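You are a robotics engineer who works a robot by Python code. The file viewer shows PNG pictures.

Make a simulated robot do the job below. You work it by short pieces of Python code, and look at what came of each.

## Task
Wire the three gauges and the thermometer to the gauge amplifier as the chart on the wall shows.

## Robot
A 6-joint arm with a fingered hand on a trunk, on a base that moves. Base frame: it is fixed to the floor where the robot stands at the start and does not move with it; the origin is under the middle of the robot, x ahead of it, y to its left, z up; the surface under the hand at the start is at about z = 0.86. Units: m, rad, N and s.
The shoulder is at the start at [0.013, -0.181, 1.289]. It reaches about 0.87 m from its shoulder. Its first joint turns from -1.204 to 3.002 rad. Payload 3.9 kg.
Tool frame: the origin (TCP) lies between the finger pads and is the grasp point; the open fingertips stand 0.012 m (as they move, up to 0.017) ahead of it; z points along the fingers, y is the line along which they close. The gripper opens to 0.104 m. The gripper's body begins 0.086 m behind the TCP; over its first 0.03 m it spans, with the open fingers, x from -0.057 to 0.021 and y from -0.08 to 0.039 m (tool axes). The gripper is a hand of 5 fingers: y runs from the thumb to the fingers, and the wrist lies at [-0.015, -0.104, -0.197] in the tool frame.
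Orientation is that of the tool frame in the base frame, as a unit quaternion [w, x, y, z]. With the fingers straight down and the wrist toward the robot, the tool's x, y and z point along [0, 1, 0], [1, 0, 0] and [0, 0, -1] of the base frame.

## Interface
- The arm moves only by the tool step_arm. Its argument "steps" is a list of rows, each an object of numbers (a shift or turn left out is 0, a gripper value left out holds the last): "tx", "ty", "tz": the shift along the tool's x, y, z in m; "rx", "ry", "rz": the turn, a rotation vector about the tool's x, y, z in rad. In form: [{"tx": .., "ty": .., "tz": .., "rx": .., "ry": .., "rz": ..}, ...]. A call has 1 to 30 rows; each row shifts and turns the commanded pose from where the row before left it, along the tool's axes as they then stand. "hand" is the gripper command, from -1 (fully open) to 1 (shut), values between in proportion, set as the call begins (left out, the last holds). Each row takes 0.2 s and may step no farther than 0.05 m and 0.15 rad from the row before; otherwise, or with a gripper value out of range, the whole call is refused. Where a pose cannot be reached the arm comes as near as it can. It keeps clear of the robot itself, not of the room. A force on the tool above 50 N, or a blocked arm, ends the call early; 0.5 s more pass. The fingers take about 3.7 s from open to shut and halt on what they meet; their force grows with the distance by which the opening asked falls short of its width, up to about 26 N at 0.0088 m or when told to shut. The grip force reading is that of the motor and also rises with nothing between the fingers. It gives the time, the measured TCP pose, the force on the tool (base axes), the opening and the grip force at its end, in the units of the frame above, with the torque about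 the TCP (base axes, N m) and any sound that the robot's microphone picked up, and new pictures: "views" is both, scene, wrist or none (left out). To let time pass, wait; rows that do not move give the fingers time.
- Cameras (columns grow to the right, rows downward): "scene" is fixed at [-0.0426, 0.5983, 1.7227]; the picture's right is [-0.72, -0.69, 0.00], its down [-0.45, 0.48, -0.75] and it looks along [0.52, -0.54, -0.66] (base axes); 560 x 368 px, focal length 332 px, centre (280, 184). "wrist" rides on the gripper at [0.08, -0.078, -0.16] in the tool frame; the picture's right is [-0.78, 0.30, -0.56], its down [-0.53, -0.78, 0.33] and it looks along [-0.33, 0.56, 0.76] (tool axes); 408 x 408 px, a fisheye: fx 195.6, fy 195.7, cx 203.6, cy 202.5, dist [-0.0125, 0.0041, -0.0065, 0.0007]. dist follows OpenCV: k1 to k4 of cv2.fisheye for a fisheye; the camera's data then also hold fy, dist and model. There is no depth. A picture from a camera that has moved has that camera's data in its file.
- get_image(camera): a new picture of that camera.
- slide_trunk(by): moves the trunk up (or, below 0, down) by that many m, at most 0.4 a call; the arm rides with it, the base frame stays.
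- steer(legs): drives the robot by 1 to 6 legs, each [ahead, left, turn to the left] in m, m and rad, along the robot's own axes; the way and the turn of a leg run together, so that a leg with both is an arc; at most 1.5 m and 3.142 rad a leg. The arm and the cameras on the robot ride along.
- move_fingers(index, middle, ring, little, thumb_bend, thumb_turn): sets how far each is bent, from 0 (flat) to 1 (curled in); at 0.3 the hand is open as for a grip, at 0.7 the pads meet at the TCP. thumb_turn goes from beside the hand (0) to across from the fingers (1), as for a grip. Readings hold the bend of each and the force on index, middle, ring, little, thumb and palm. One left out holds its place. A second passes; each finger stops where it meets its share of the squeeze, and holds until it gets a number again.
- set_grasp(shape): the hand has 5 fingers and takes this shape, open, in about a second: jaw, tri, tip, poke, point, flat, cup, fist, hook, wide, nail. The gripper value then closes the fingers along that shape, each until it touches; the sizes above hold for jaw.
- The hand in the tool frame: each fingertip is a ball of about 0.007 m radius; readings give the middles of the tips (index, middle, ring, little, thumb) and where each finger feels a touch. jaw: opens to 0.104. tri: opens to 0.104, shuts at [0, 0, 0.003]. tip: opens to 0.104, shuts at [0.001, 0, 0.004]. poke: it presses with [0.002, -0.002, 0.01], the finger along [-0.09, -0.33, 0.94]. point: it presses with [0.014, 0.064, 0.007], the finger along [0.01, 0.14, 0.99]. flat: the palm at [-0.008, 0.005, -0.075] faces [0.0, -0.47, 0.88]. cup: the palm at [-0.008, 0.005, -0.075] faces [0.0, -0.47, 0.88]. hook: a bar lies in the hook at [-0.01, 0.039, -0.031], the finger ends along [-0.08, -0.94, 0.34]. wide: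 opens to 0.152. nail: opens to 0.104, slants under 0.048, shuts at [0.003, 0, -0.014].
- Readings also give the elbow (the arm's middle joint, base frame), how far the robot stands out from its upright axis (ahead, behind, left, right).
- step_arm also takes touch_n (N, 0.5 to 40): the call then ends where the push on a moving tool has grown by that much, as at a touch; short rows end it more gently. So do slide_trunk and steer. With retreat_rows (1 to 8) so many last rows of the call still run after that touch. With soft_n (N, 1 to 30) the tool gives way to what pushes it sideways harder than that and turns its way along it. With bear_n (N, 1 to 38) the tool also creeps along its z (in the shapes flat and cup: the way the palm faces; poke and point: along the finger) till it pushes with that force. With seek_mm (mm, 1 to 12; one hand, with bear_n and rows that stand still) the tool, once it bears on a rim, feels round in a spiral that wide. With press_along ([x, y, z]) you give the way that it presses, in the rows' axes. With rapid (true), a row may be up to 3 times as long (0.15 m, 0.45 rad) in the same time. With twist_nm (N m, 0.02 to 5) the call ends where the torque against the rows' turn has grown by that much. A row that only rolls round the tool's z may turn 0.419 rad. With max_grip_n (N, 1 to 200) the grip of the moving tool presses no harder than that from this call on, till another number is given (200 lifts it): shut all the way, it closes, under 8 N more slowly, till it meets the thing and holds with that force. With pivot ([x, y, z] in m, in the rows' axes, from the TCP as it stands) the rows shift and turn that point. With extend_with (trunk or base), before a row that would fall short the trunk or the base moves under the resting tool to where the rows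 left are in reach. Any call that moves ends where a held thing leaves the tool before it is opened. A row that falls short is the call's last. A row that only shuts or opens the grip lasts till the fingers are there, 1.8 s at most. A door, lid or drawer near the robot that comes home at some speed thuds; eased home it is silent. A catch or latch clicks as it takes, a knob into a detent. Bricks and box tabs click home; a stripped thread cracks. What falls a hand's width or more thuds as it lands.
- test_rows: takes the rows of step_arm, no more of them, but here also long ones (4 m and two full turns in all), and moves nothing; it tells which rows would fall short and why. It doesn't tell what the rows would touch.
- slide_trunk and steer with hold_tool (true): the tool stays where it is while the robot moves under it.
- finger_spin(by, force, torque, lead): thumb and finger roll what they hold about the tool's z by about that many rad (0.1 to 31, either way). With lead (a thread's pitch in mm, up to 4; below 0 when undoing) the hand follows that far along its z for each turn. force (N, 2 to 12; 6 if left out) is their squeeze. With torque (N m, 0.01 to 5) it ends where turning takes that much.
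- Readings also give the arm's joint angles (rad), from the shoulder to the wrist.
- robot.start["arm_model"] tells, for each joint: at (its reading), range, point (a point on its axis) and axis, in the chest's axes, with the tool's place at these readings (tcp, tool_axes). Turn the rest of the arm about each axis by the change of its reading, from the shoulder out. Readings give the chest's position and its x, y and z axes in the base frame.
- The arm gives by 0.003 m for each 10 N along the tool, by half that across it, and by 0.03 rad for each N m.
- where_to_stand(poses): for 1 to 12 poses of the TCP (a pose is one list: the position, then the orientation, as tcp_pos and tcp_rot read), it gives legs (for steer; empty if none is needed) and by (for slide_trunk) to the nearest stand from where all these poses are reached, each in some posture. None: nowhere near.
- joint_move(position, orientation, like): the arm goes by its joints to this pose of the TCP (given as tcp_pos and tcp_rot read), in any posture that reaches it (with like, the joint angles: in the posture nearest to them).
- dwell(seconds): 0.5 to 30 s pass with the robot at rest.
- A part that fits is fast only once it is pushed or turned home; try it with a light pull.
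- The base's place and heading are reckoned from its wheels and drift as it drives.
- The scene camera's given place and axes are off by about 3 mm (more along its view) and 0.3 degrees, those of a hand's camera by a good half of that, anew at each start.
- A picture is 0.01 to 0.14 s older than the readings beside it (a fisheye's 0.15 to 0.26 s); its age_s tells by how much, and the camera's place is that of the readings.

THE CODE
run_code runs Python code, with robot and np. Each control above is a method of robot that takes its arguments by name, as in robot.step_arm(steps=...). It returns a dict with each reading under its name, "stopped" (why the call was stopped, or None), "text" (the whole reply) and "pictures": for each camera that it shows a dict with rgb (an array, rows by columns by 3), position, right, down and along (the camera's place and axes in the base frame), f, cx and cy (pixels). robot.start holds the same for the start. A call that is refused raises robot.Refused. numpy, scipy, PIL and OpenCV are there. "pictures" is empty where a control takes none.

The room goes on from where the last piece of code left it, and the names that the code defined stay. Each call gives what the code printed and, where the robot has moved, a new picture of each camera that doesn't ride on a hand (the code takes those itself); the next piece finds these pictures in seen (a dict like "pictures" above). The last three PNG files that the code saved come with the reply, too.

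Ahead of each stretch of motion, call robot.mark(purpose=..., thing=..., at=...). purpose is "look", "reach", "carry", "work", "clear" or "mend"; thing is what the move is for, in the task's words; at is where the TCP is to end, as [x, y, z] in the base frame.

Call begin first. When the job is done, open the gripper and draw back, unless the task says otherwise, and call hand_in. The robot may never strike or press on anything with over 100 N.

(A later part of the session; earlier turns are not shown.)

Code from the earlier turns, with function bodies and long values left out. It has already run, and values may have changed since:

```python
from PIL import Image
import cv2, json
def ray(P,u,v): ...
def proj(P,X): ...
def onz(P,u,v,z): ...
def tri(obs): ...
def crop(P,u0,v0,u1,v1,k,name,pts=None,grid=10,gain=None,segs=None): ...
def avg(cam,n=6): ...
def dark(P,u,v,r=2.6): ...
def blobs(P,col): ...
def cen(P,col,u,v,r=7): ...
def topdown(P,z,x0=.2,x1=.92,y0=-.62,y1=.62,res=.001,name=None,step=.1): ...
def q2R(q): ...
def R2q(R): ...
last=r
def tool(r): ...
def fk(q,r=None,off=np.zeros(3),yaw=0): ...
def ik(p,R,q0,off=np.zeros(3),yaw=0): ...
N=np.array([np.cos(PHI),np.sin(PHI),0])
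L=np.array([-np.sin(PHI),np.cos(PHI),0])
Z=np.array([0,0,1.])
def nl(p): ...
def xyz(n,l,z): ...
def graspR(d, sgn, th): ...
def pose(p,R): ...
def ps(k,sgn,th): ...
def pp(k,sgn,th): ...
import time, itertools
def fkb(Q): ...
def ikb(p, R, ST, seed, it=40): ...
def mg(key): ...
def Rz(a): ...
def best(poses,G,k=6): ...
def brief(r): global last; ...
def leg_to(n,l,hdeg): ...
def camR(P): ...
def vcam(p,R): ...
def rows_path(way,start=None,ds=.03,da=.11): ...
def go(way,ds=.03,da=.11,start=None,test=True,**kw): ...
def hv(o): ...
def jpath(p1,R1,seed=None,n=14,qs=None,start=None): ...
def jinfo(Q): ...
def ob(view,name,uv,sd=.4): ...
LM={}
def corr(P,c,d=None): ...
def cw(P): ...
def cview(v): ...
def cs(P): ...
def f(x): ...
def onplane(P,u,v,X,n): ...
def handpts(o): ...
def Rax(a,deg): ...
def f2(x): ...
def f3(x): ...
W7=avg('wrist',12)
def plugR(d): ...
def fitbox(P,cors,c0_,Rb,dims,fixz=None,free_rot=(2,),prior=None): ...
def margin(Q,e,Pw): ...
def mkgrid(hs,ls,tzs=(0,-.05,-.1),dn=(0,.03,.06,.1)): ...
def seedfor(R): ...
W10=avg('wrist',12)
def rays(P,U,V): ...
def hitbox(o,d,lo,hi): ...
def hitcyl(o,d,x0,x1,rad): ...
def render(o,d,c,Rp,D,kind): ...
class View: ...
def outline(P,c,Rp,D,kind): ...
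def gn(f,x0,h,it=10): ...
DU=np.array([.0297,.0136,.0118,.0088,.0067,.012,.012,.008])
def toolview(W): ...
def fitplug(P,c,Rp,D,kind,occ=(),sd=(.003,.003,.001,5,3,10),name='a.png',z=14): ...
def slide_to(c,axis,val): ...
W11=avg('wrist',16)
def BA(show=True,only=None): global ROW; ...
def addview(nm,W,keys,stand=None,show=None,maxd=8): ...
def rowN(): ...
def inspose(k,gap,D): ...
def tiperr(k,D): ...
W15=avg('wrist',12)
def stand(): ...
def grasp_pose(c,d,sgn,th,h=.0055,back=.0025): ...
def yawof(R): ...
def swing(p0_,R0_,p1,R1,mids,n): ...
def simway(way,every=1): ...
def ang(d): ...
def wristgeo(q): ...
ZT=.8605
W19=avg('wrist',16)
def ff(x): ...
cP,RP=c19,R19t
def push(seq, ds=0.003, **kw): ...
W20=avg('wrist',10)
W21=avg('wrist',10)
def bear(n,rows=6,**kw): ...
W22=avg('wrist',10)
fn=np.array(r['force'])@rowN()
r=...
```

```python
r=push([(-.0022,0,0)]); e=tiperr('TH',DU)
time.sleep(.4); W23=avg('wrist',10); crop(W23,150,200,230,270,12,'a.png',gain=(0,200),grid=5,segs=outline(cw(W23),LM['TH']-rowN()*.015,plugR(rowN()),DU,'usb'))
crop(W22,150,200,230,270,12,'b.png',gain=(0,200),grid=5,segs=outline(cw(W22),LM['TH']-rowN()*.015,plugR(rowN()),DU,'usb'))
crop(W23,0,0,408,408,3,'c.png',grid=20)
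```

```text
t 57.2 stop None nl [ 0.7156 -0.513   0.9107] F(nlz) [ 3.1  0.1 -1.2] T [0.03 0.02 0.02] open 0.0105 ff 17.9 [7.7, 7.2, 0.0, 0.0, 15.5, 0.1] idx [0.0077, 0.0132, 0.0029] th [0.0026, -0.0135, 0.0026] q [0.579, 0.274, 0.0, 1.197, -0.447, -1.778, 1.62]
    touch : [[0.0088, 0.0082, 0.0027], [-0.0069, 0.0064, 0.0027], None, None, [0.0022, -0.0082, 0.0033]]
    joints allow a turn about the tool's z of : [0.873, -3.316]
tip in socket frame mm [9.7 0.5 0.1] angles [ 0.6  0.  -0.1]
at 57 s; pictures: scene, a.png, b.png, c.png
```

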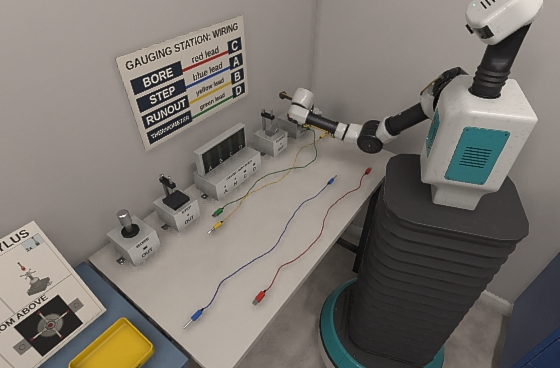

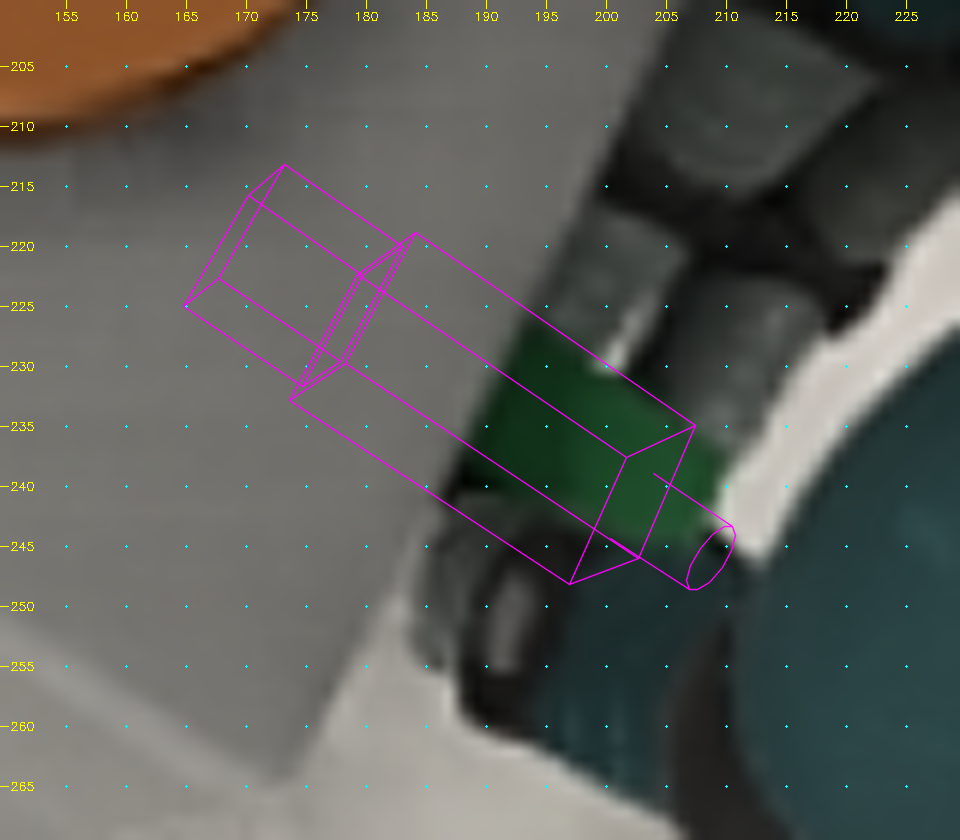

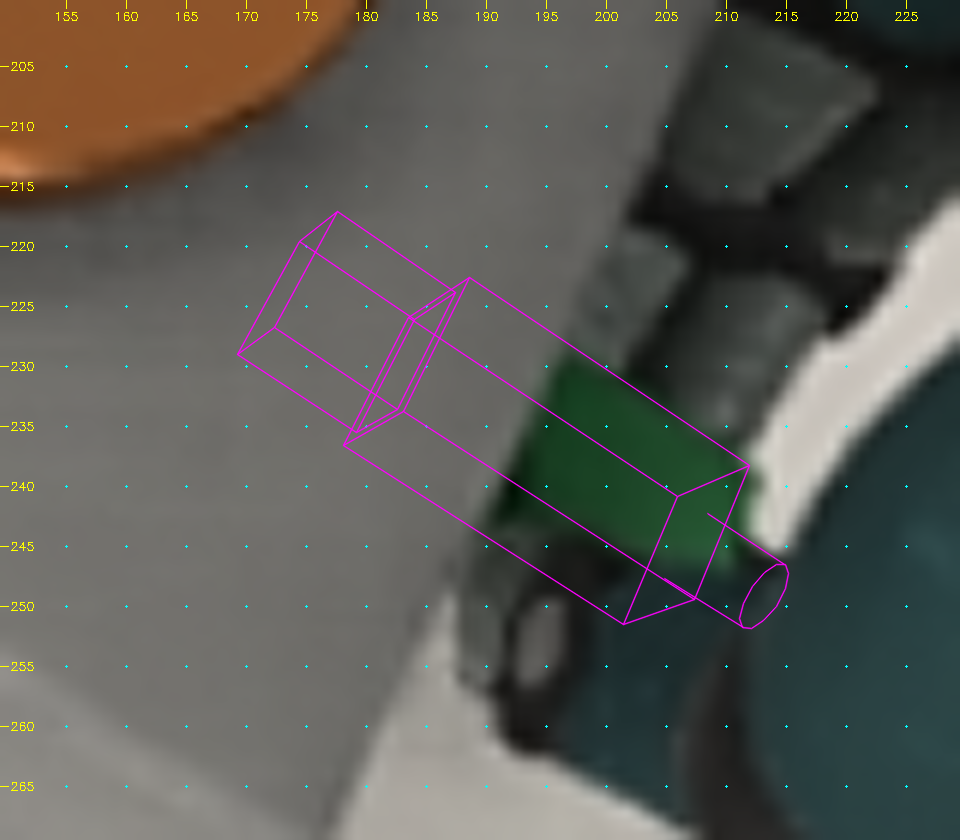

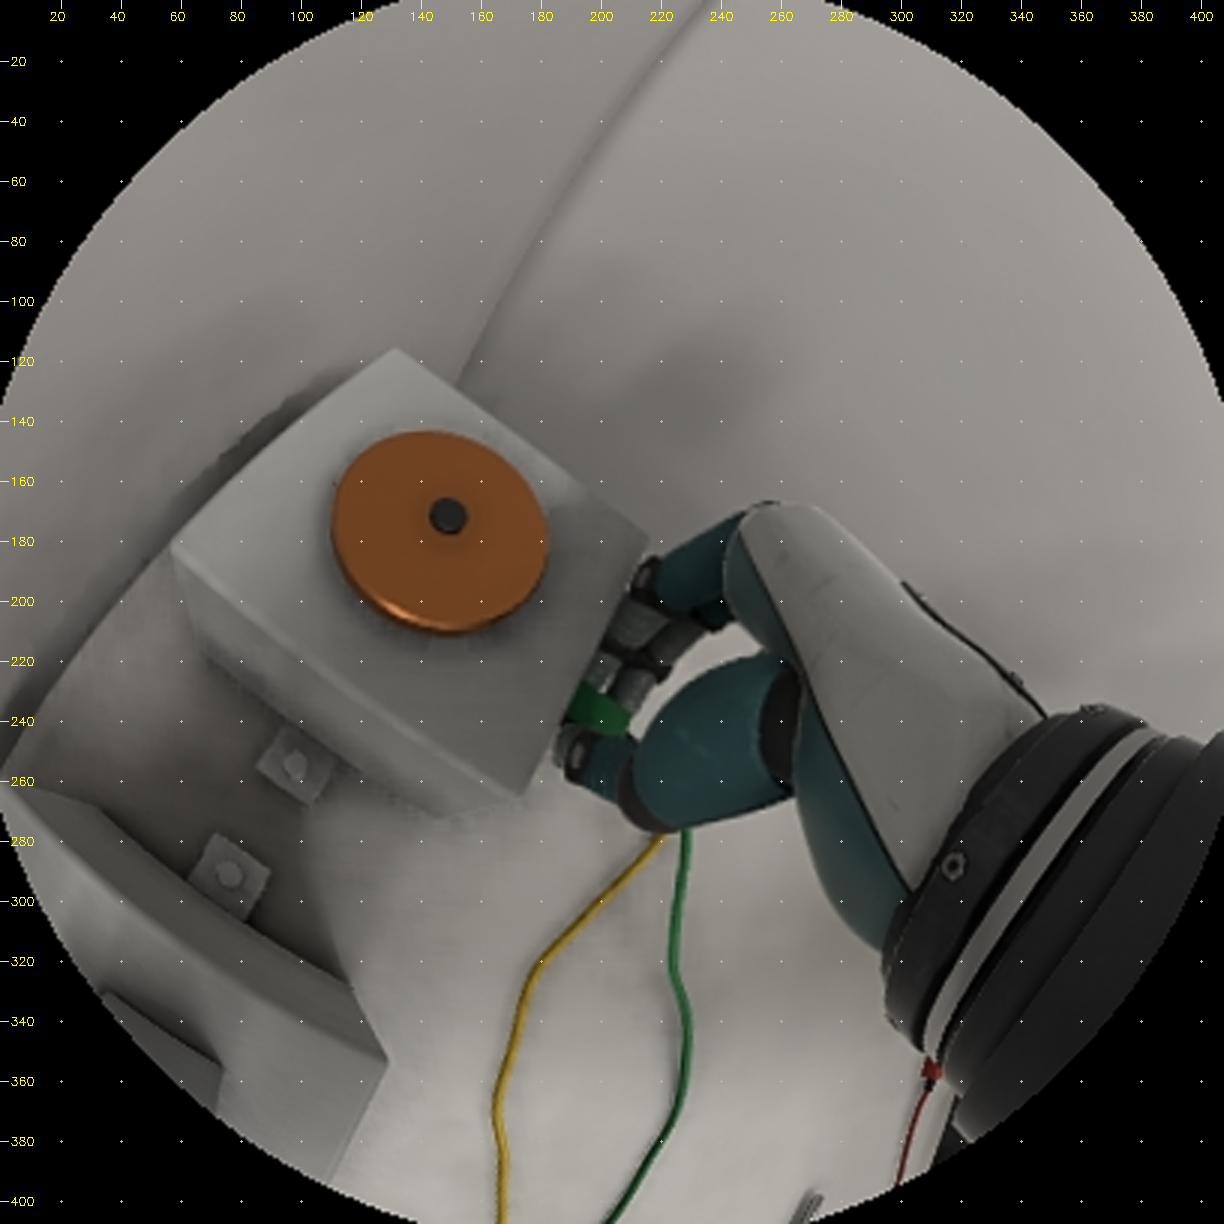

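```python
crop(W7,215,60,365,175,8,'a.png'); crop(W10,195,70,320,165,9,'b.png'); crop(W15,215,105,315,185,11,'c.png')
```

```text
at 57 s; pictures: a.png, b.png, c.png
```

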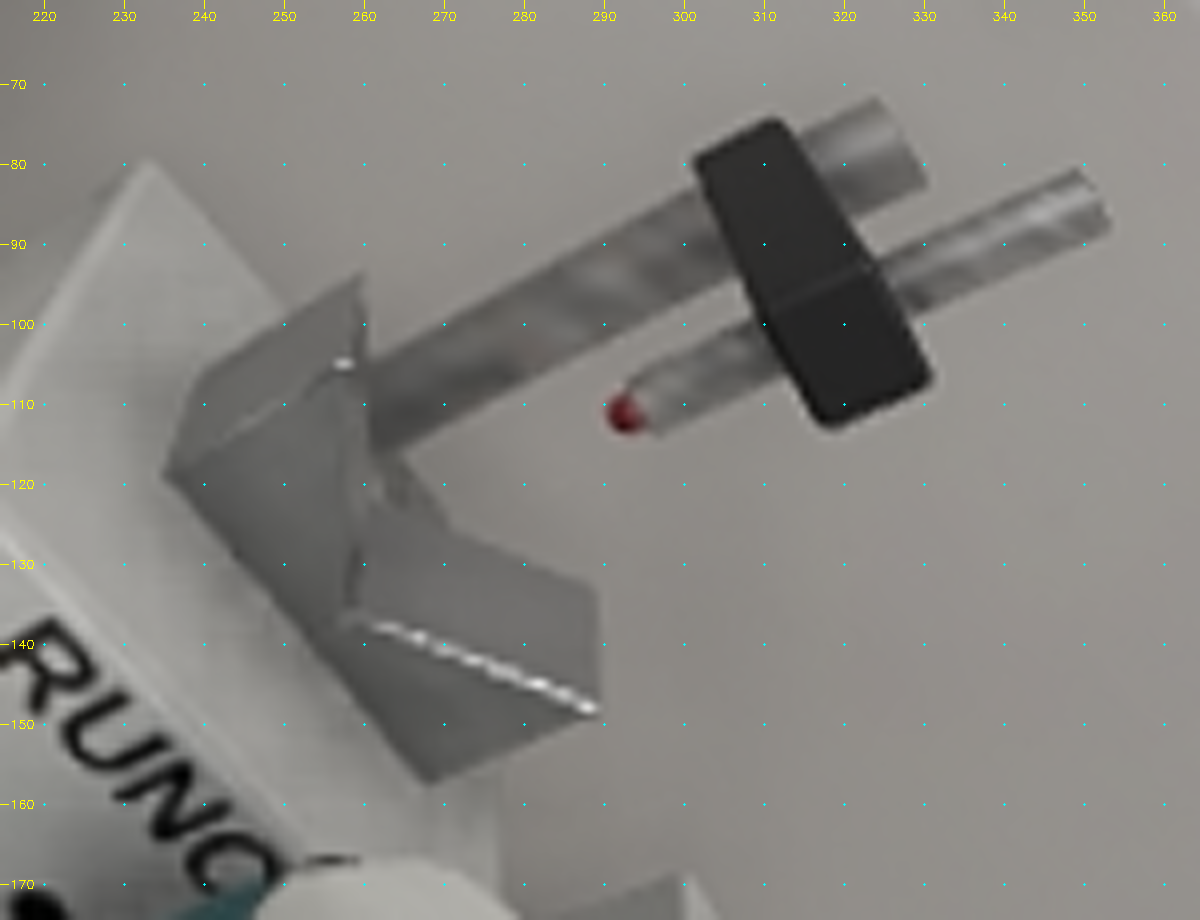

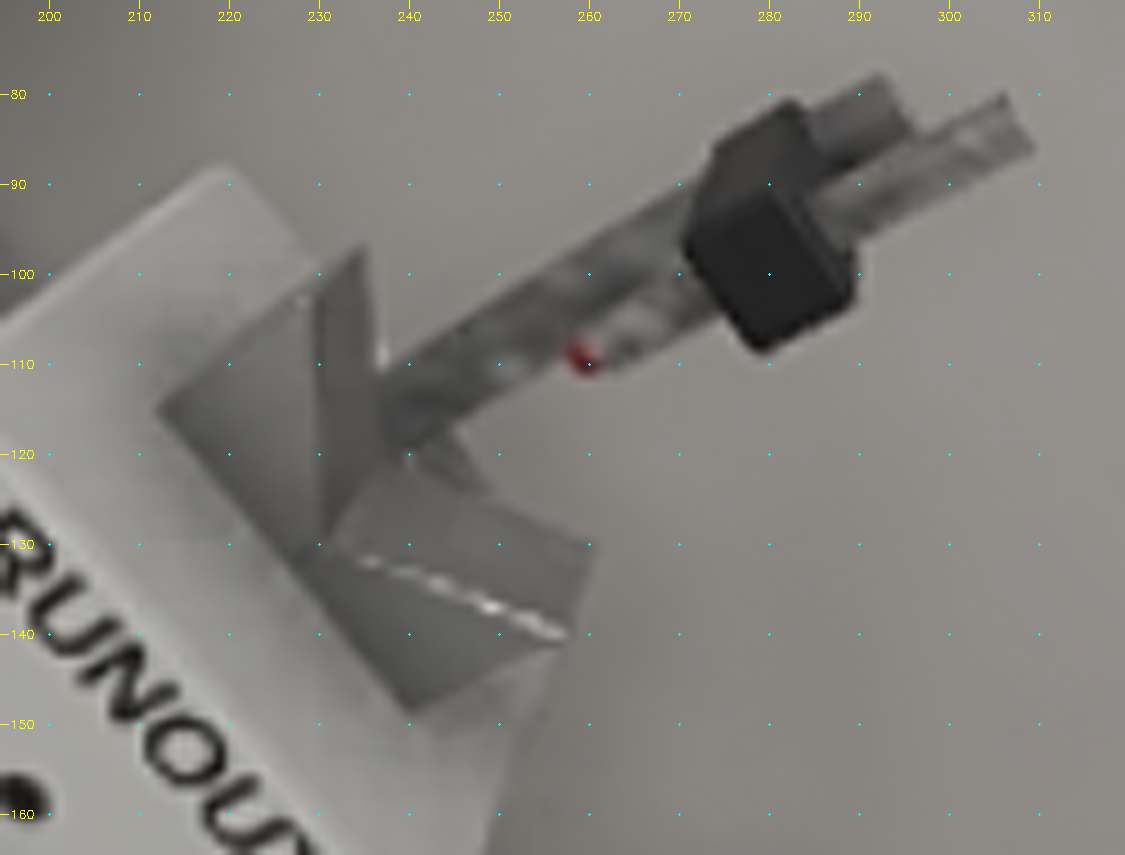

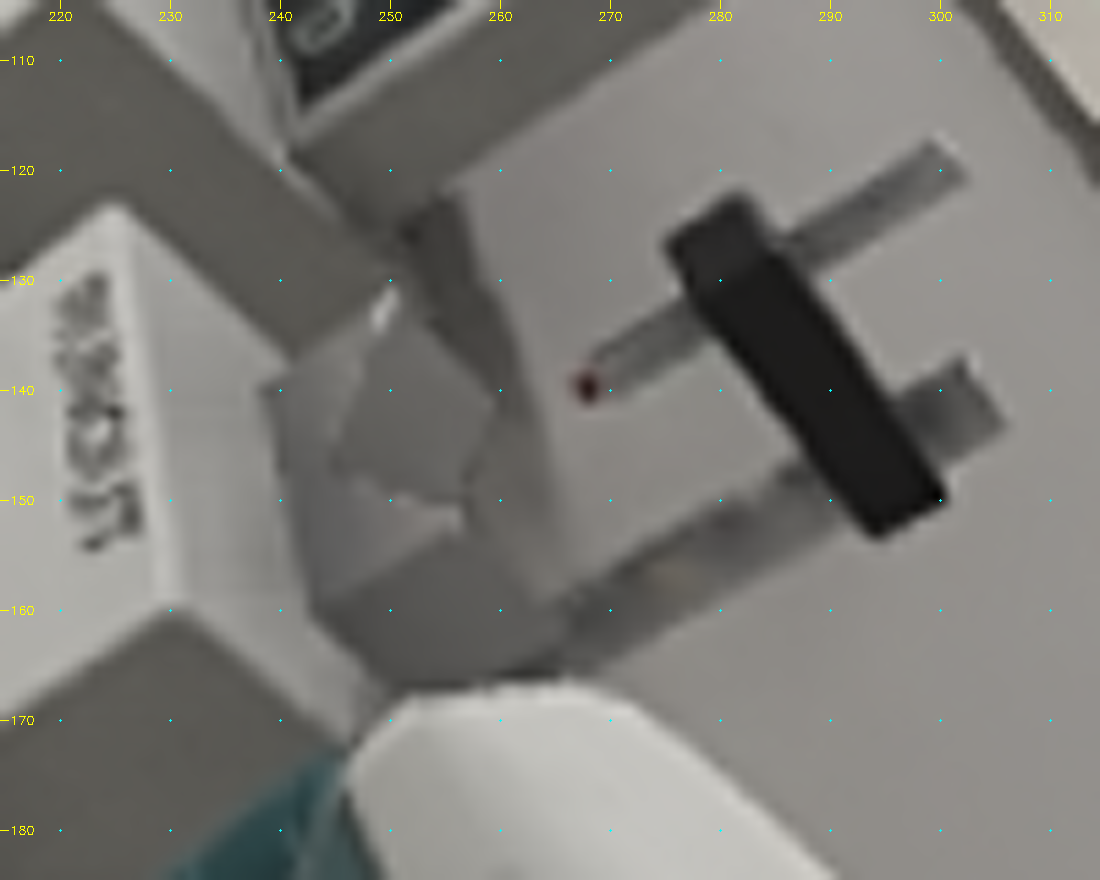

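```python
for nm,a,b,c in [('V base L',(234.7,118.7),(211.7,115),(238,140)),('V base R',(268,157.7),(240.3,149),(242.5,160)),('V top L',(257.8,104.8),(229.3,102),(250,131.5)),('V top R',(289.5,148.5),(257.7,140.5),(256.7,152)),('arm front bot L',(309.5,99),(270,97),(274.7,126.8)),('arm front top R',(331,107),(290,103.3),(284.5,127)),('ball',(292.5,111.2),(259,109.3),(268,139.7))]:
    X,e=tri([(cview('W7'),*a),(cview('W10'),*b),(cview('W15'),*c)]); print(nm,nl(X-LM['RUN']),np.abs(e).max())
for th in [4,8,12]:
    R=graspR(N,-1,th); p=-N*.0175-R@[0,0,.0055]
    print(th,{k:nl(p+R@np.array(v[:3])).round(3).tolist()+[v[3]] for k,v in handpts(.012).items() if k[0] in 'rl'})
im=topdown(cs(avg('scene',3)),.866,name='a.png')
```

```text
V base L [0.0335 0.0277 0.035 ] 1.0
V base R [ 0.0322 -0.0274  0.0364] 0.73
V top L [0.0333 0.0277 0.0629] 1.44
V top R [ 0.033  -0.0282  0.0627] 0.68
arm front bot L [0.0383 0.0076 0.1049] 1.66
arm front top R [ 0.037  -0.008   0.1196] 1.21
ball [0.0474 0.0003 0.0829] 1.31
4 {'rP': [0.005, 0.03, 0.045, 0.008], 'rD': [0.005, 0.003, 0.043, 0.0075], 'rM': [0.003, 0.031, 0.079, 0.011], 'lP': [0.022, 0.026, 0.058, 0.008], 'lD': [0.018, 0.003, 0.054, 0.0075], 'lM': [0.023, 0.026, 0.089, 0.011]}
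8 {'rP': [0.002, 0.03, 0.047, 0.008], 'rD': [0.001, 0.003, 0.045, 0.0075], 'rM': [-0.003, 0.031, 0.08, 0.011], 'lP': [0.017, 0.026, 0.061, 0.008], 'lD': [0.014, 0.003, 0.056, 0.0075], 'lM': [0.017, 0.026, 0.091, 0.011]}
12 {'rP': [-0.001, 0.03, 0.048, 0.008], 'rD': [-0.002, 0.003, 0.046, 0.0075], 'rM': [-0.008, 0.031, 0.081, 0.011], 'lP': [0.013, 0.026, 0.063, 0.008], 'lD': [0.01, 0.003, 0.058, 0.0075], 'lM': [0.011, 0.026, 0.093, 0.011]}
at 57 s; pictures: a.png
```

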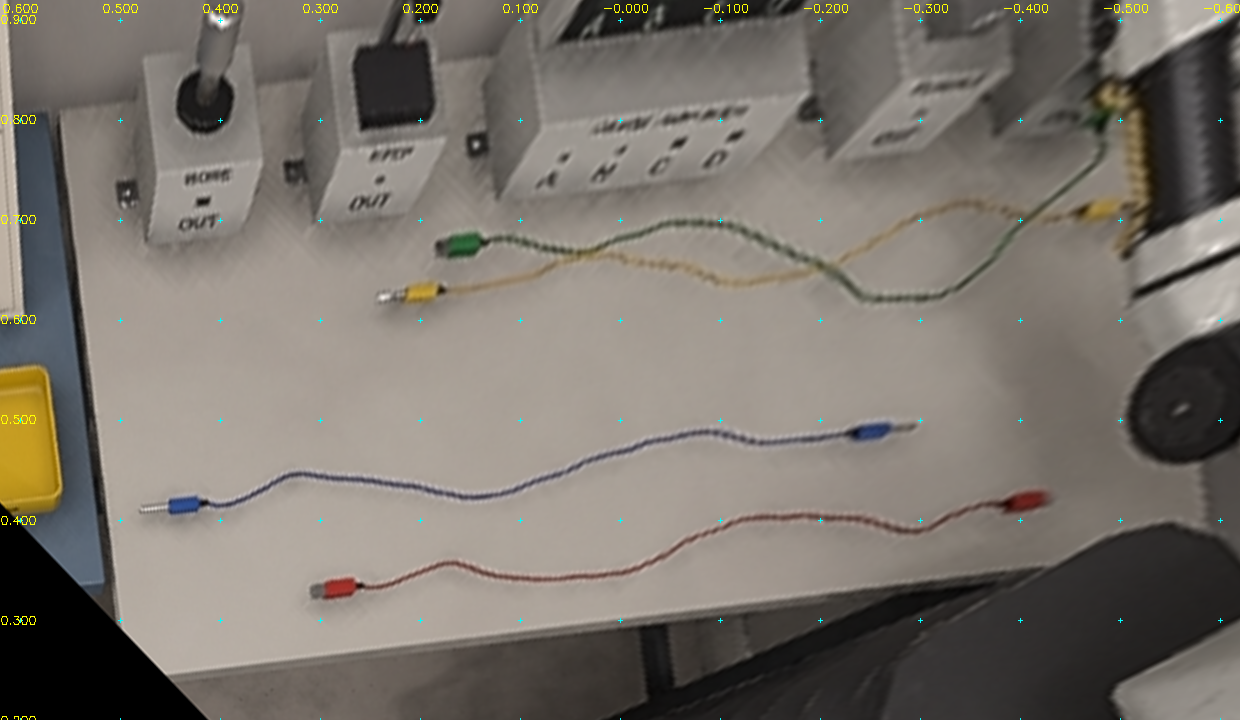

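```python
def grasp_pose(c,d,sgn,th,h=.007,back=.0028):
    R=graspR(d,sgn,th); low=min((R@np.array(t))[2] for t in [(.009,.018,.0037),(-.009,.018,.0037),(0,-.018,.0033)])
    p=c-d*back-R@np.array([0,0,.0045]); p[2]=ZT+h-low; return p,R
cY=onz(cview('W15'),128.3,270.5,ZT+.006); print(nl(cY),nl(onz(cview('W11'),147,322.8,ZT+.006)))
pY,RYg=grasp_pose(cY,-L,-1,5)
pc,Rc=tool(last)
robot.mark(purpose='clear',thing='green lead, plug in the thermometer',at=(pc+xyz(-.006,0,.025)).tolist())
r=brief(robot.step_arm(steps=[{}],hand=hv(.023)))
pc,Rc=tool(last); pu=pc+xyz(-.006,0,.025)
way=[(pu,Rc,.0125)]+swing(pu,Rc,pY+.03*Z,RYg,[xyz(.68,-.53,.95),pY+.06*Z],15)
robot.mark(purpose='reach',thing='yellow lead, right plug',at=pY.tolist())
t=go(way,ds=.05,da=.15,test='only')
if 'every row' in t['text'] and r['opening']>.019:
    r=go(way,ds=.05,da=.15,test=False)
    time.sleep(.4); W24=avg('wrist',16); r24=r
    crop(W24,0,0,408,408,3,'a.png',grid=20,segs=outline(cw(W24),LM['TH']-rowN()*.015,plugR(rowN()),DU,'usb')); crop(W24,150,200,230,270,12,'b.png',gain=(0,230),grid=5)
```

```text
[ 0.6525 -0.5511  0.8665] [ 0.6511 -0.5529  0.8665]
t 58.5 stop None nl [ 0.7138 -0.5131  0.9112] F(nlz) [-0.7 -0.2  0.9] T [-0.01  0.01  0.02] open 0.0247 ff 0.0 [0.0, 0.0, 0.0, 0.1, 0.0, 0.0] idx [0.0082, 0.0192, 0.0037] th [0.0002, -0.0197, 0.003] q [0.579, 0.274, 0.0, 1.197, -0.447, -1.782, 1.62]
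    mean force : [0.86, 0.33, -0.41]
    joints allow a turn about the tool's z of : [0.873, -3.316]
18 rows; every row is in reach
fingertips at the last pose, as now bent (base frame): [[0.729, -0.461, 0.897], [0.731, -0.477, 0.897], [0.708, -0.492, 0.96], [0.707, -0.502, 0.965], [0.692, -0.474, 0.898]]
t 63.1 stop None nl [ 0.6534 -0.5489  0.9011] F(nlz) [0.5 0.7 0.4] T [-0.   -0.01  0.  ] open 0.0227 ff 0.0 [0.0, 0.1, 0.0, 0.1, 0.1, 0.0] idx [0.009, 0.0189, 0.0036] th [-0.0004, -0.0188, 0.0025] q [-0.086, 0.829, 0.0, 1.868, 0.389, -1.183, 0.627]
    joints allow a turn about the tool's z of : [1.745, -1.92]
at 63 s; pictures: scene, a.png, b.png
```

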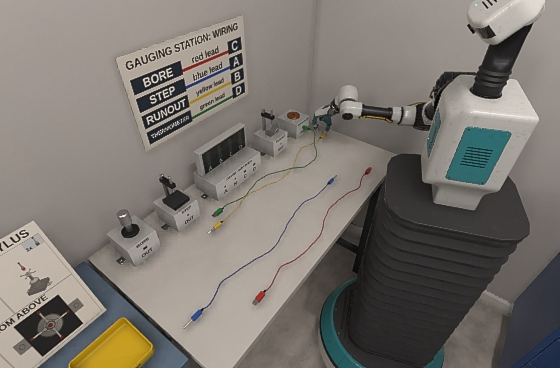

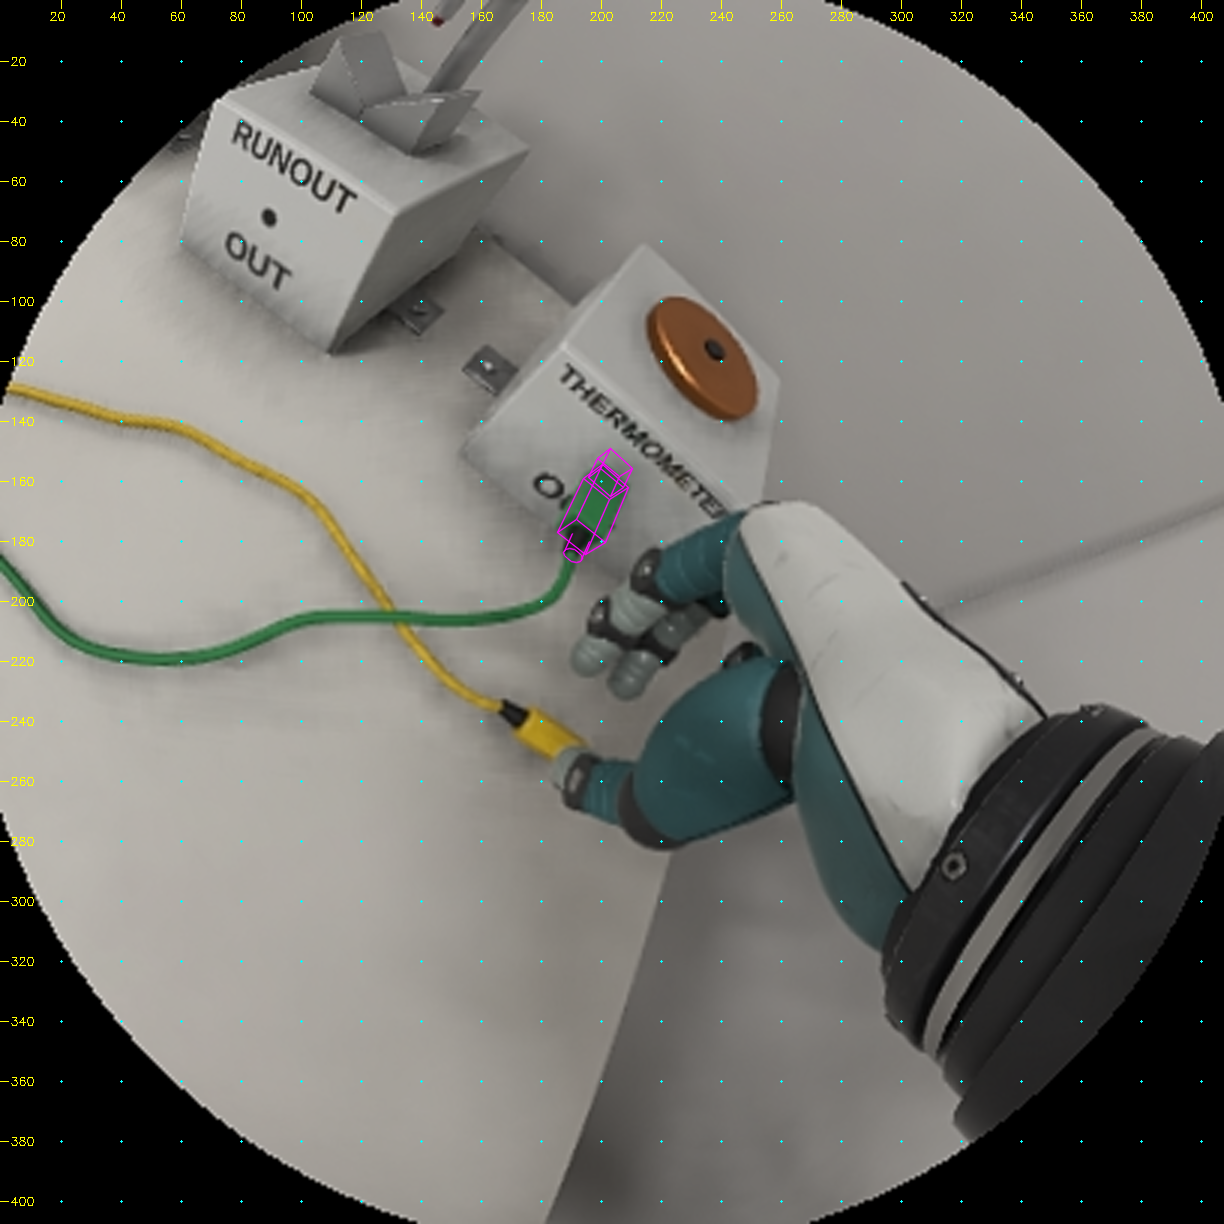

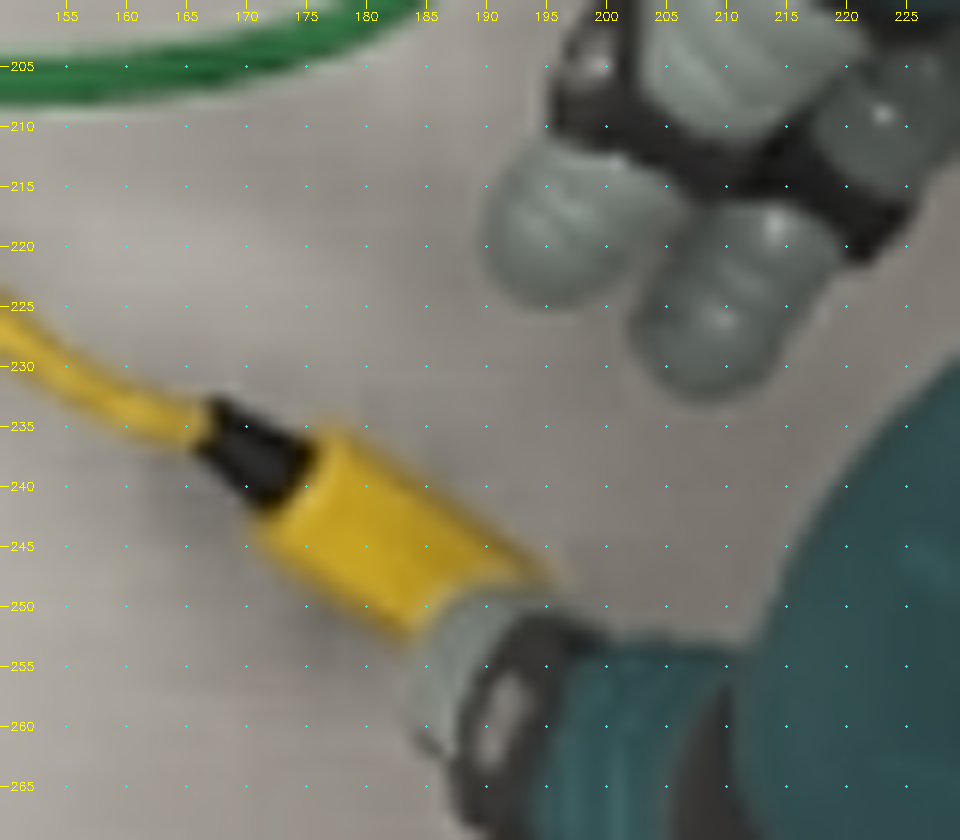

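```python
def render(o,d,c,Rp,D,kind,shade=False):
    o=Rp.T@(o-c); d=d@Rp; h=np.array(D[:3])/2; sh=None
    if kind=='usb':
        t,fa=hitbox(o,d,-h,h); lab=np.where(np.isfinite(t),1+fa,0)
    else:
        t=hitcyl(o,d,-h[0],h[0],h[1]); ok=np.isfinite(t); X=o+d*np.where(ok,t,0)[...,None]
        lab=np.where(ok,np.where(np.abs(X[...,0])>h[0]-1e-6,1,3),0)
        sd=np.cross([1,0,0],o); sd/=np.linalg.norm(sd); sh=(X@sd)/h[1]
    for k in range(3):
        t2=hitcyl(o,d,-h[0]-D[3]*(k+1)/3,-h[0],D[4]/2*(1.16-.17*k)); lab=np.where(t2<t,4,lab); t=np.minimum(t,t2)
    if kind=='usb':
        t2,fa=hitbox(o,d,np.array([h[0],-D[6]/2,-D[7]/2]),np.array([h[0]+D[5],D[6]/2,D[7]/2])); lab=np.where(t2<t,np.where(fa==2,6,5),lab)
    else:
        t2=np.minimum(hitcyl(o,d,h[0],h[0]+D[5]-.0015,D[6]/2),hitcyl(o,d,h[0],h[0]+D[5],D[6]/3)); m=t2<t; lab=np.where(m,5,lab)
        sh=np.where(m,((o+d*np.where(m,t2,0)[...,None])@sd)/(D[6]/2),sh)
    return (lab,sh) if shade else lab
def vres(s,c,Rp,D):
    lab,sh=render(s.o,s.d,c,Rp,D,s.kind,True)
    bl=lambda a:s.down(cv2.GaussianBlur(a.astype(np.float32),(0,0),s.sig*s.ss))[s.m]
    w=[bl(lab==k) for k in range(7)]
    cols=[w[0][:,None]*s.B,np.stack(w[1:],1),w[3][:,None]*s.xy]
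    if sh is None: cols.append(w[2][:,None]*s.xy)
    else: cols+=[np.stack([bl((lab==k)*sh**e) for k in (3,5) for e in (1,2)],1)*.12,w[5][:,None]*s.xy]
    A=np.concatenate(cols,1); y=s.im[s.m]
    x=np.linalg.solve(A.T@A+1e-2*np.eye(A.shape[1]),A.T@y); e=A@x-y; lum=e.mean(1,keepdims=True)
    return np.concatenate([lum*.8,(e-lum)*1.3],1).ravel()/8
View.res=vres
o=addview('W24',W24,['RUN']); ob('W24','runBR',(109.7,117.5),.7); ob('W24','runTR',(131,71),.8); ob('W24','runBL',(59.5,81),.8); ob('W24','thBL',(153,150),.8); ob('W24','thTL',(187.5,114.3),.8); ob('W24','knob',(238,116),.8)
BA(only=['RUN','TH'])
DJ=np.array([.03,.013,.013,.009,.0067,.031,.006,0]); RY=plugR(Rz(-1)@-L)
occT=[[(182,270),(183.5,253),(187,249.5),(192,248.3),(200,252),(212,254),(214,240),(235,240),(235,275)]]
vs=[View(cview('W15'),cY,RY,DJ,'jack',occ=[[(132,240),(137,240),(140,256),(150,268),(146,270),(136,258)]],grow=2),View(cview('W12'),cY,RY,DJ,'jack',grow=2),View(cview('W11'),cY,RY,DJ,'jack',grow=2),View(cview('W24'),cY,RY,DJ,'jack',occT)]
def ff(x):
    D=DJ.copy(); D[[0,1,3,4]]=x[:4]
    return np.concatenate([v.res(cY+camR(v.P)[:,:2]@x[4+3*i:6+3*i],Rz(x[6+3*i])@RY,D) for i,v in enumerate(vs)])
x,sd,e=gn(ff,np.r_[DJ[[0,1,3,4]],np.zeros(12)],[.0004]*4+[.0003,.0003,1]*4,it=10); print(x[:4]*1000,sd[:4]*1000,x[4:],e,nl(cY)); DJ[[0,1,3,4]]=x[:4]; DJ[2]=DJ[1]
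_ol=outline
def outline(P,c,Rp,D,kind):
    segs=_ol(P,c,Rp,D,kind)
    if kind=='jack':
        segs=segs[12:]; o=Rp.T@(P['position']-c); sd=np.cross([1,0,0],o); sd=sd/np.linalg.norm(sd)*D[1]/2
        for sg in (-1,1):
            segs.append(tuple(proj(P,[c+Rp@(np.array([x,0,0])+sg*sd) for x in (-D[0]/2,D[0]/2)])))
            uv=proj(P,[c+Rp@np.array([sg*D[0]/2,D[1]/2*np.cos(a),D[1]/2*np.sin(a)]) for a in np.linspace(0,6.283,17)]); segs.extend(zip(uv[:-1],uv[1:]))
    return segs
ims=[crop(v.P,v.u0-4,v.v0,v.u0+50,v.v0+85,8,None,grid=0,gain=(0,230),segs=outline(v.P,cY+camR(v.P)[:,:2]@x[4+3*i:6+3*i],Rz(x[6+3*i])@RY,DJ,'jack')) for i,v in enumerate(vs)]
Image.fromarray(np.concatenate(ims,1)).save('b.png'); xJ=x
crop(W11,65,60,120,105,18,'a.png',grid=5,gain=(0,230))
P=cview('W11'); print([nl(onz(P,*u,ZT+.0062)) for u in [(77.3,94),(90.5,82.5),(103,73.5)]])
```

```text
W24 RUN [89.23 72.11] vs [88.85 72.3 ] r 4.6
W0 {'thBL': (-0.9, 1.5)}
W7 {'RUN': (-0.0, -0.5), 'D': (-0.0, 1.0)}
W10 {'runBL': (-1.3, 1.6)}
W16 {'thTL': (1.7, -0.6)}
mount [ 0.0013  0.0003 -0.001  -0.003   0.0025 -0.0039] [0.0005 0.0005 0.0007 0.0017 0.0014 0.0016] row 0.71 [0.7298 0.9056] table z 0.8628
RUN [ 0.7336 -0.3443  0.9058] [0.5 0.5 0.6]
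TH [ 0.7361 -0.5141  0.9055] [0.6 0.5 0.6]
[29.9939 10.8773  9.4402  6.7249] [0.04   0.0605 0.0719 0.0803] [ 0.0001  0.0005  0.5749 -0.0001  0.0015 -0.0517 -0.0016  0.0018  0.4618  0.0015  0.0027 -3.4202] 0.6506801570023679 [ 0.6525 -0.5511  0.8665]
[array([ 0.4543, -0.3449,  0.8667]), array([ 0.4536, -0.3135,  0.8667]), array([ 0.4543, -0.2821,  0.8667])]
at 63 s; pictures: b.png, a.png
```

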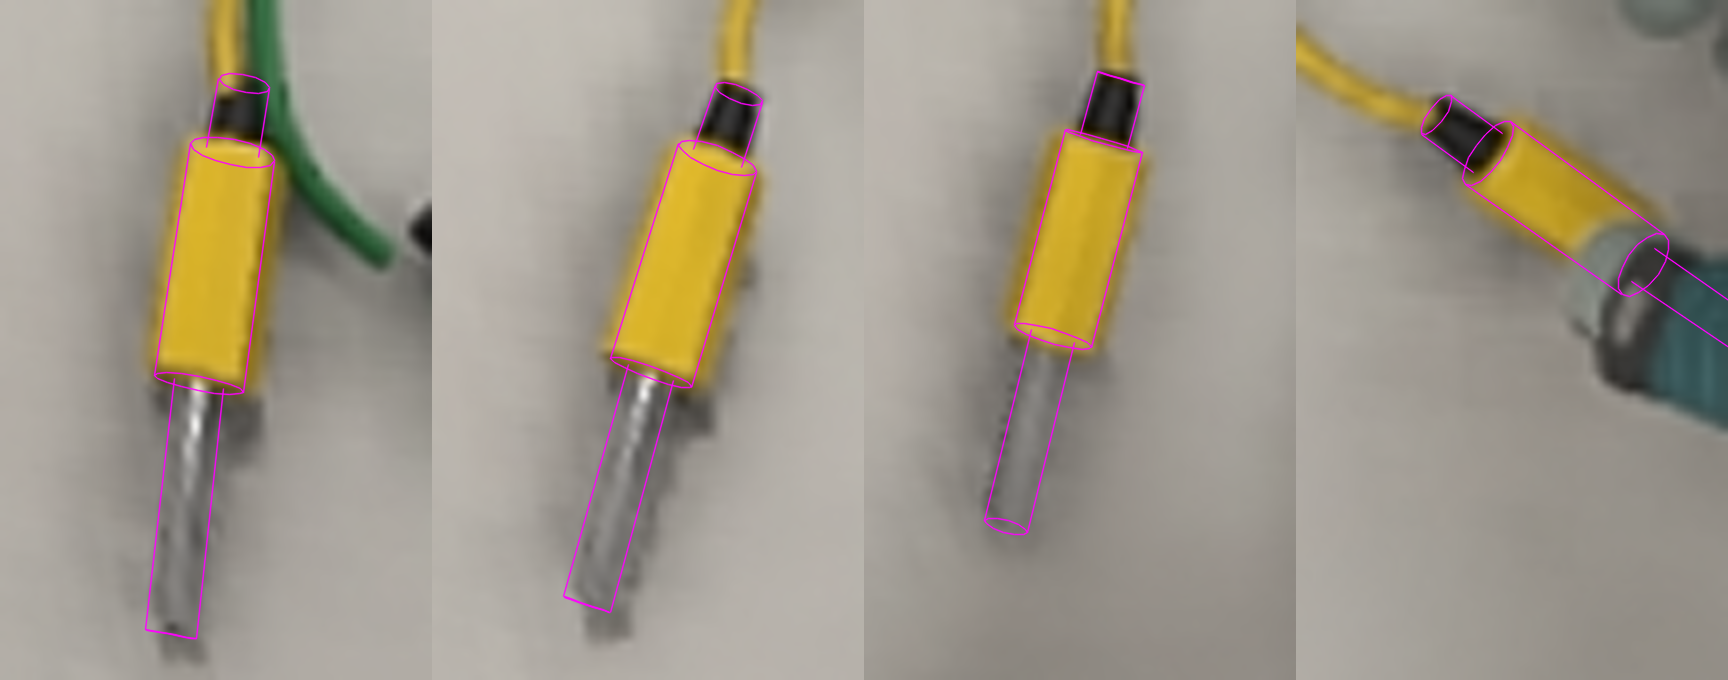

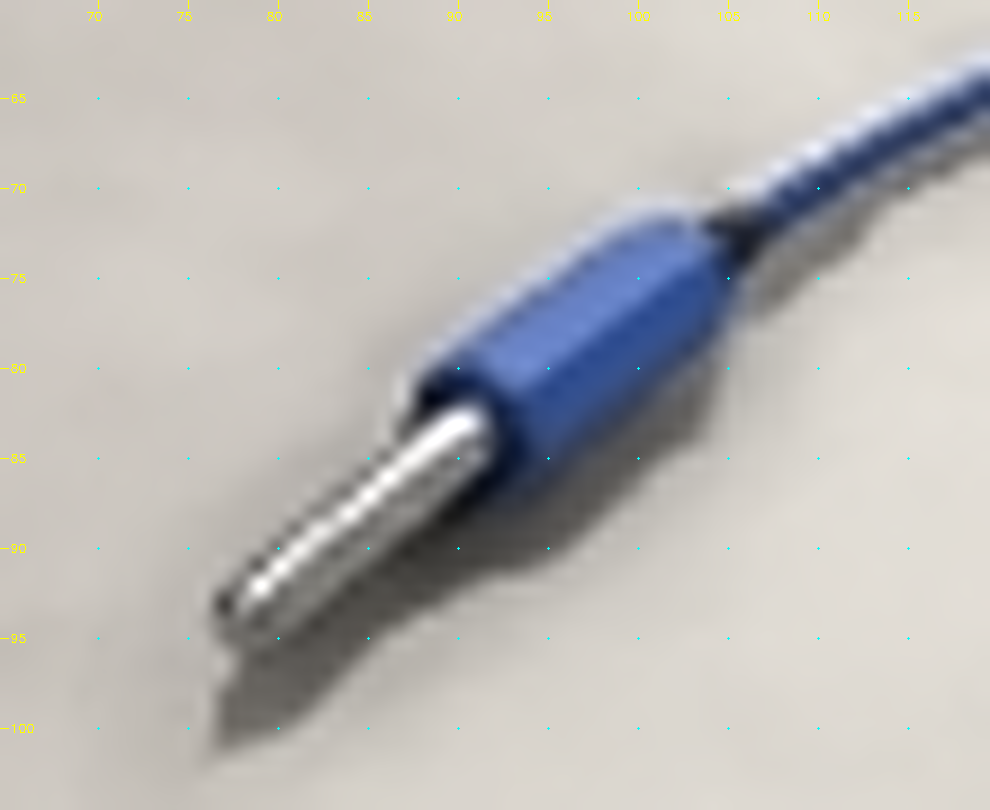

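```python
DJ=np.array([.030,.0122,.0122,.0094,.0067,.030,.006,0])
cY2,RY2=fitplug(cw(W24),onz(cw(W24),182.5,247,ZT+.0063),plugR(Rz(-3)@-L),DJ,'jack',occT,sd=(.003,.003,.0001,.2,.3,10),name='a.png'); print(nl(cY2),ang(RY2[:,0]))
dY=Rz(ang(RY2[:,0])*.5-45)@N
pY,RYg=grasp_pose(cY2,dY,-1,5)
robot.mark(purpose='reach',thing='yellow lead, right plug',at=pY.tolist())
r=go([(pY+.012*Z,RYg,.005),(pY-.004*Z,RYg,.003)],touch_n=3.5,max_grip_n=10)
time.sleep(.4); W25=avg('wrist',12); r25=r
p25,R25=tool(r); print([nl(p25+R25@r['fingertips'][i]) for i in (0,1,4)])
c25,R25t=fitplug(toolview(W25),R25.T@(cY2-p25),R25.T@RY2,DJ,'jack',occT,sd=(.003,.003,.0001,.2,.3,10),name='b.png'); print(c25,R25t[:,0])
```

```text
dx mm [ 1.   0.6 -0. ] roll,pitch,yaw [-0.  -0.3 -2.2] sd [0.1 0.1 0.1 0.2 0.3 0.4] rms 0.81
[ 0.6506 -0.5536  0.8668] -95.18079889871883
10 rows; every row is in reach
fingertips at the last pose, as now bent (base frame): [[0.727, -0.463, 0.862], [0.728, -0.48, 0.864], [0.703, -0.493, 0.925], [0.703, -0.505, 0.932], [0.69, -0.475, 0.864]]
t 65.7 stop stopped in row 10: the force on the tool changed by as much as was asked; the commanded pose now lies on the row's line, as far along as the tool got nl [ 0.651  -0.5492  0.8729] F(nlz) [-0.1 -0.2  0. ] T [-0.04  0.    0.  ] open 0.0224 ff 0.1 [0.1, 0.0, 0.0, 0.0, 0.0, 0.0] idx [0.009, 0.0189, 0.0036] th [-0.0004, -0.0188, 0.0025] q [-0.079, 0.747, 0.0, 1.81, 0.311, -1.161, 0.625]
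    joints allow a turn about the tool's z of : [1.92, -2.443]
    stopped in row 10 : the force on the tool changed by as much as was asked; the commanded pose now lies on the row's line, as far along as the tool got
[array([ 0.6703, -0.5414,  0.8685]), array([ 0.6691, -0.5588,  0.8703]), array([ 0.6322, -0.549 ,  0.8704])]
dx mm [-1.  -0.6 -0.1] roll,pitch,yaw [-0.   0.2  4.3] sd [0.1 0.1 0.1 0.2 0.2 0.2] rms 0.67
[-0.0028 -0.0007  0.0065] [-0.9962  0.0293  0.0823]
at 66 s; pictures: scene, a.png, b.png
```

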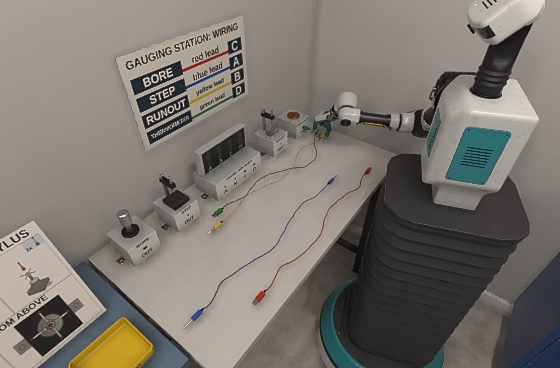

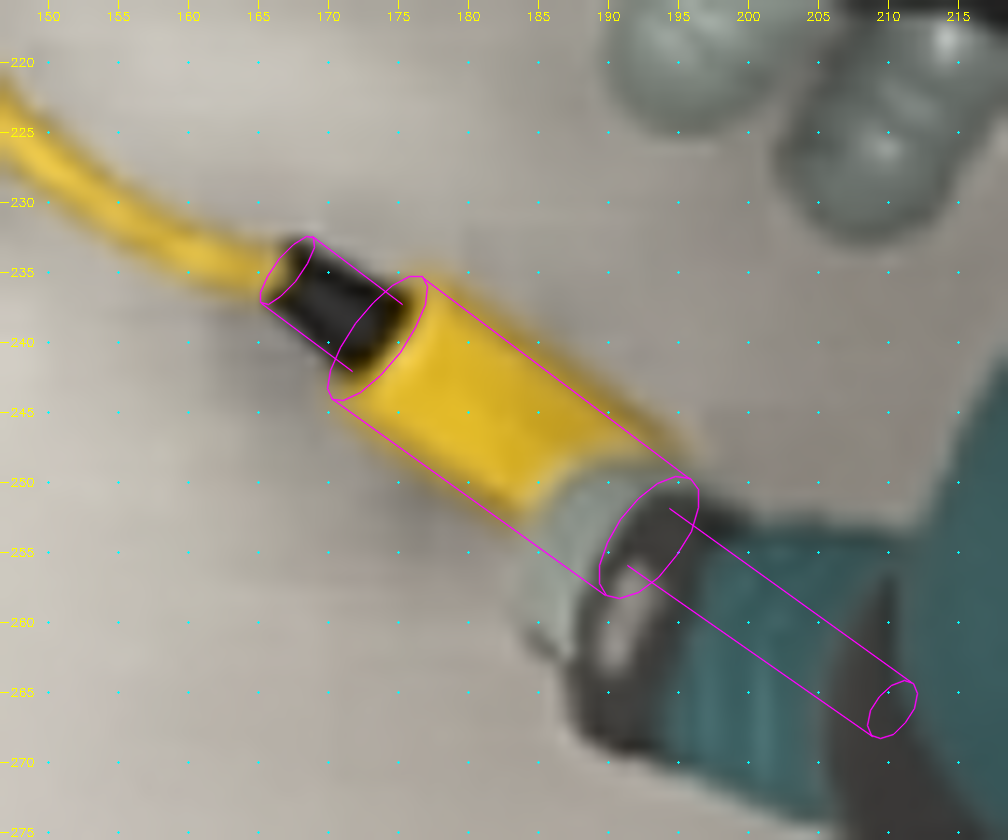

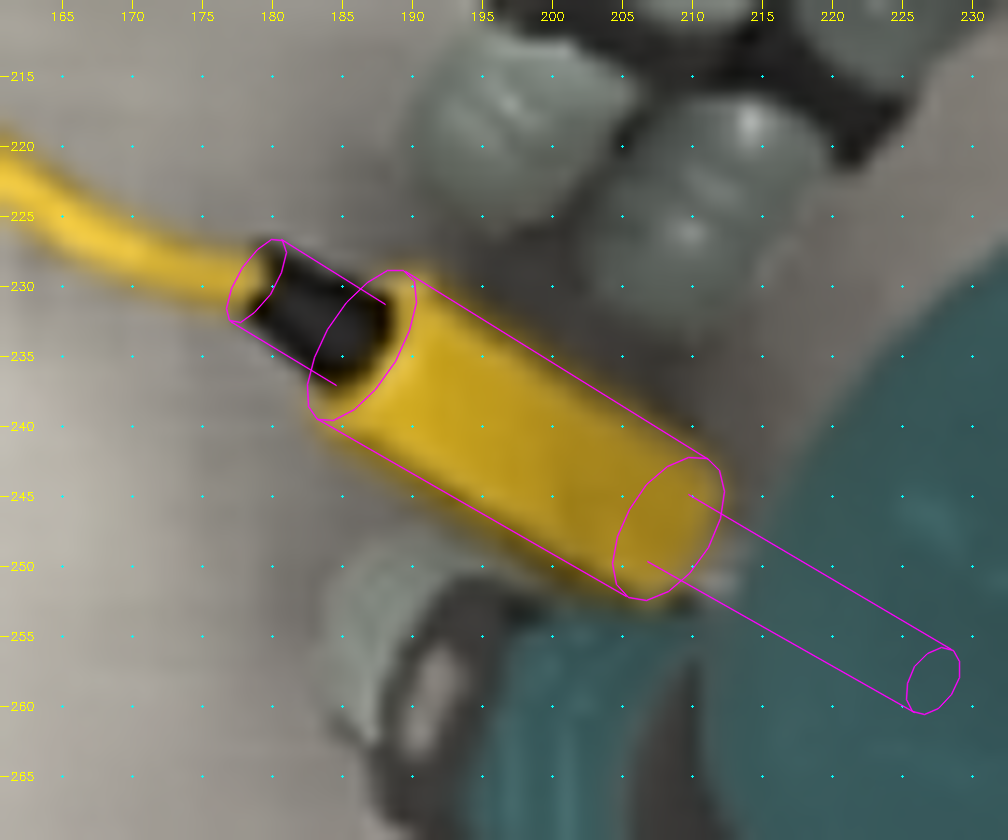

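```python
r=brief(robot.step_arm(steps=[{'tz':.0022},{}],hand=1,max_grip_n=10)); print(r['fingertips'])
time.sleep(.4); W26=avg('wrist',16); r26=r
p26,R26=tool(r); print([nl(p26+R26@r['fingertips'][i]) for i in (0,1,4)])
DJ[1:3]=.013
occJ=[[(185,262),(186,247),(189,243),(194,241.3),(199,242),(203,243.8),(210,244.5),(214,245),(217,236),(230,222),(240,270),(183,270)]]
c26,R26t=fitplug(toolview(W26),np.array([-.0028,0,p26[2]-ZT-.0065]),R26.T@plugR(dY),DJ,'jack',occJ,sd=(.003,.003,.0001,.2,.3,10),name='b.png'); print(c26,R26t[:,0])
```

```text
t 66.5 stop None nl [ 0.6523 -0.551   0.8742] F(nlz) [1.2 1.1 3.2] T [ 0.03 -0.01  0.03] open 0.0089 ff 7.0 [2.0, 1.3, 0.1, 0.1, 1.1, 0.0] idx [0.008, 0.0103, 0.0043] th [0.0001, -0.0155, 0.0029] q [-0.079, 0.747, 0.0, 1.803, 0.309, -1.152, 0.623]
    touch : [[0.0113, 0.0094, 0.0116], [-0.0089, 0.0053, 0.0052], None, None, [0.0004, -0.0082, 0.0052]]
    joints allow a turn about the tool's z of : [1.92, -2.443]
[[0.008, 0.0103, 0.0043], [-0.0087, 0.0096, 0.0043], [-0.0245, -0.0072, -0.0556], [-0.037, -0.0078, -0.0617], [0.0001, -0.0155, 0.0029]]
[array([ 0.663 , -0.5439,  0.8693]), array([ 0.6615, -0.5604,  0.8707]), array([ 0.6368, -0.5504,  0.8713])]
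dx mm [ 1.  -0.7 -0.1] roll,pitch,yaw [ 0.  -0.8  0.5] sd [0.1 0.1 0.1 0.2 0.3 0.4] rms 0.77
[-0.0038 -0.0007  0.0073] [-0.9976  0.0104  0.0678]
at 66 s; pictures: scene, b.png
```

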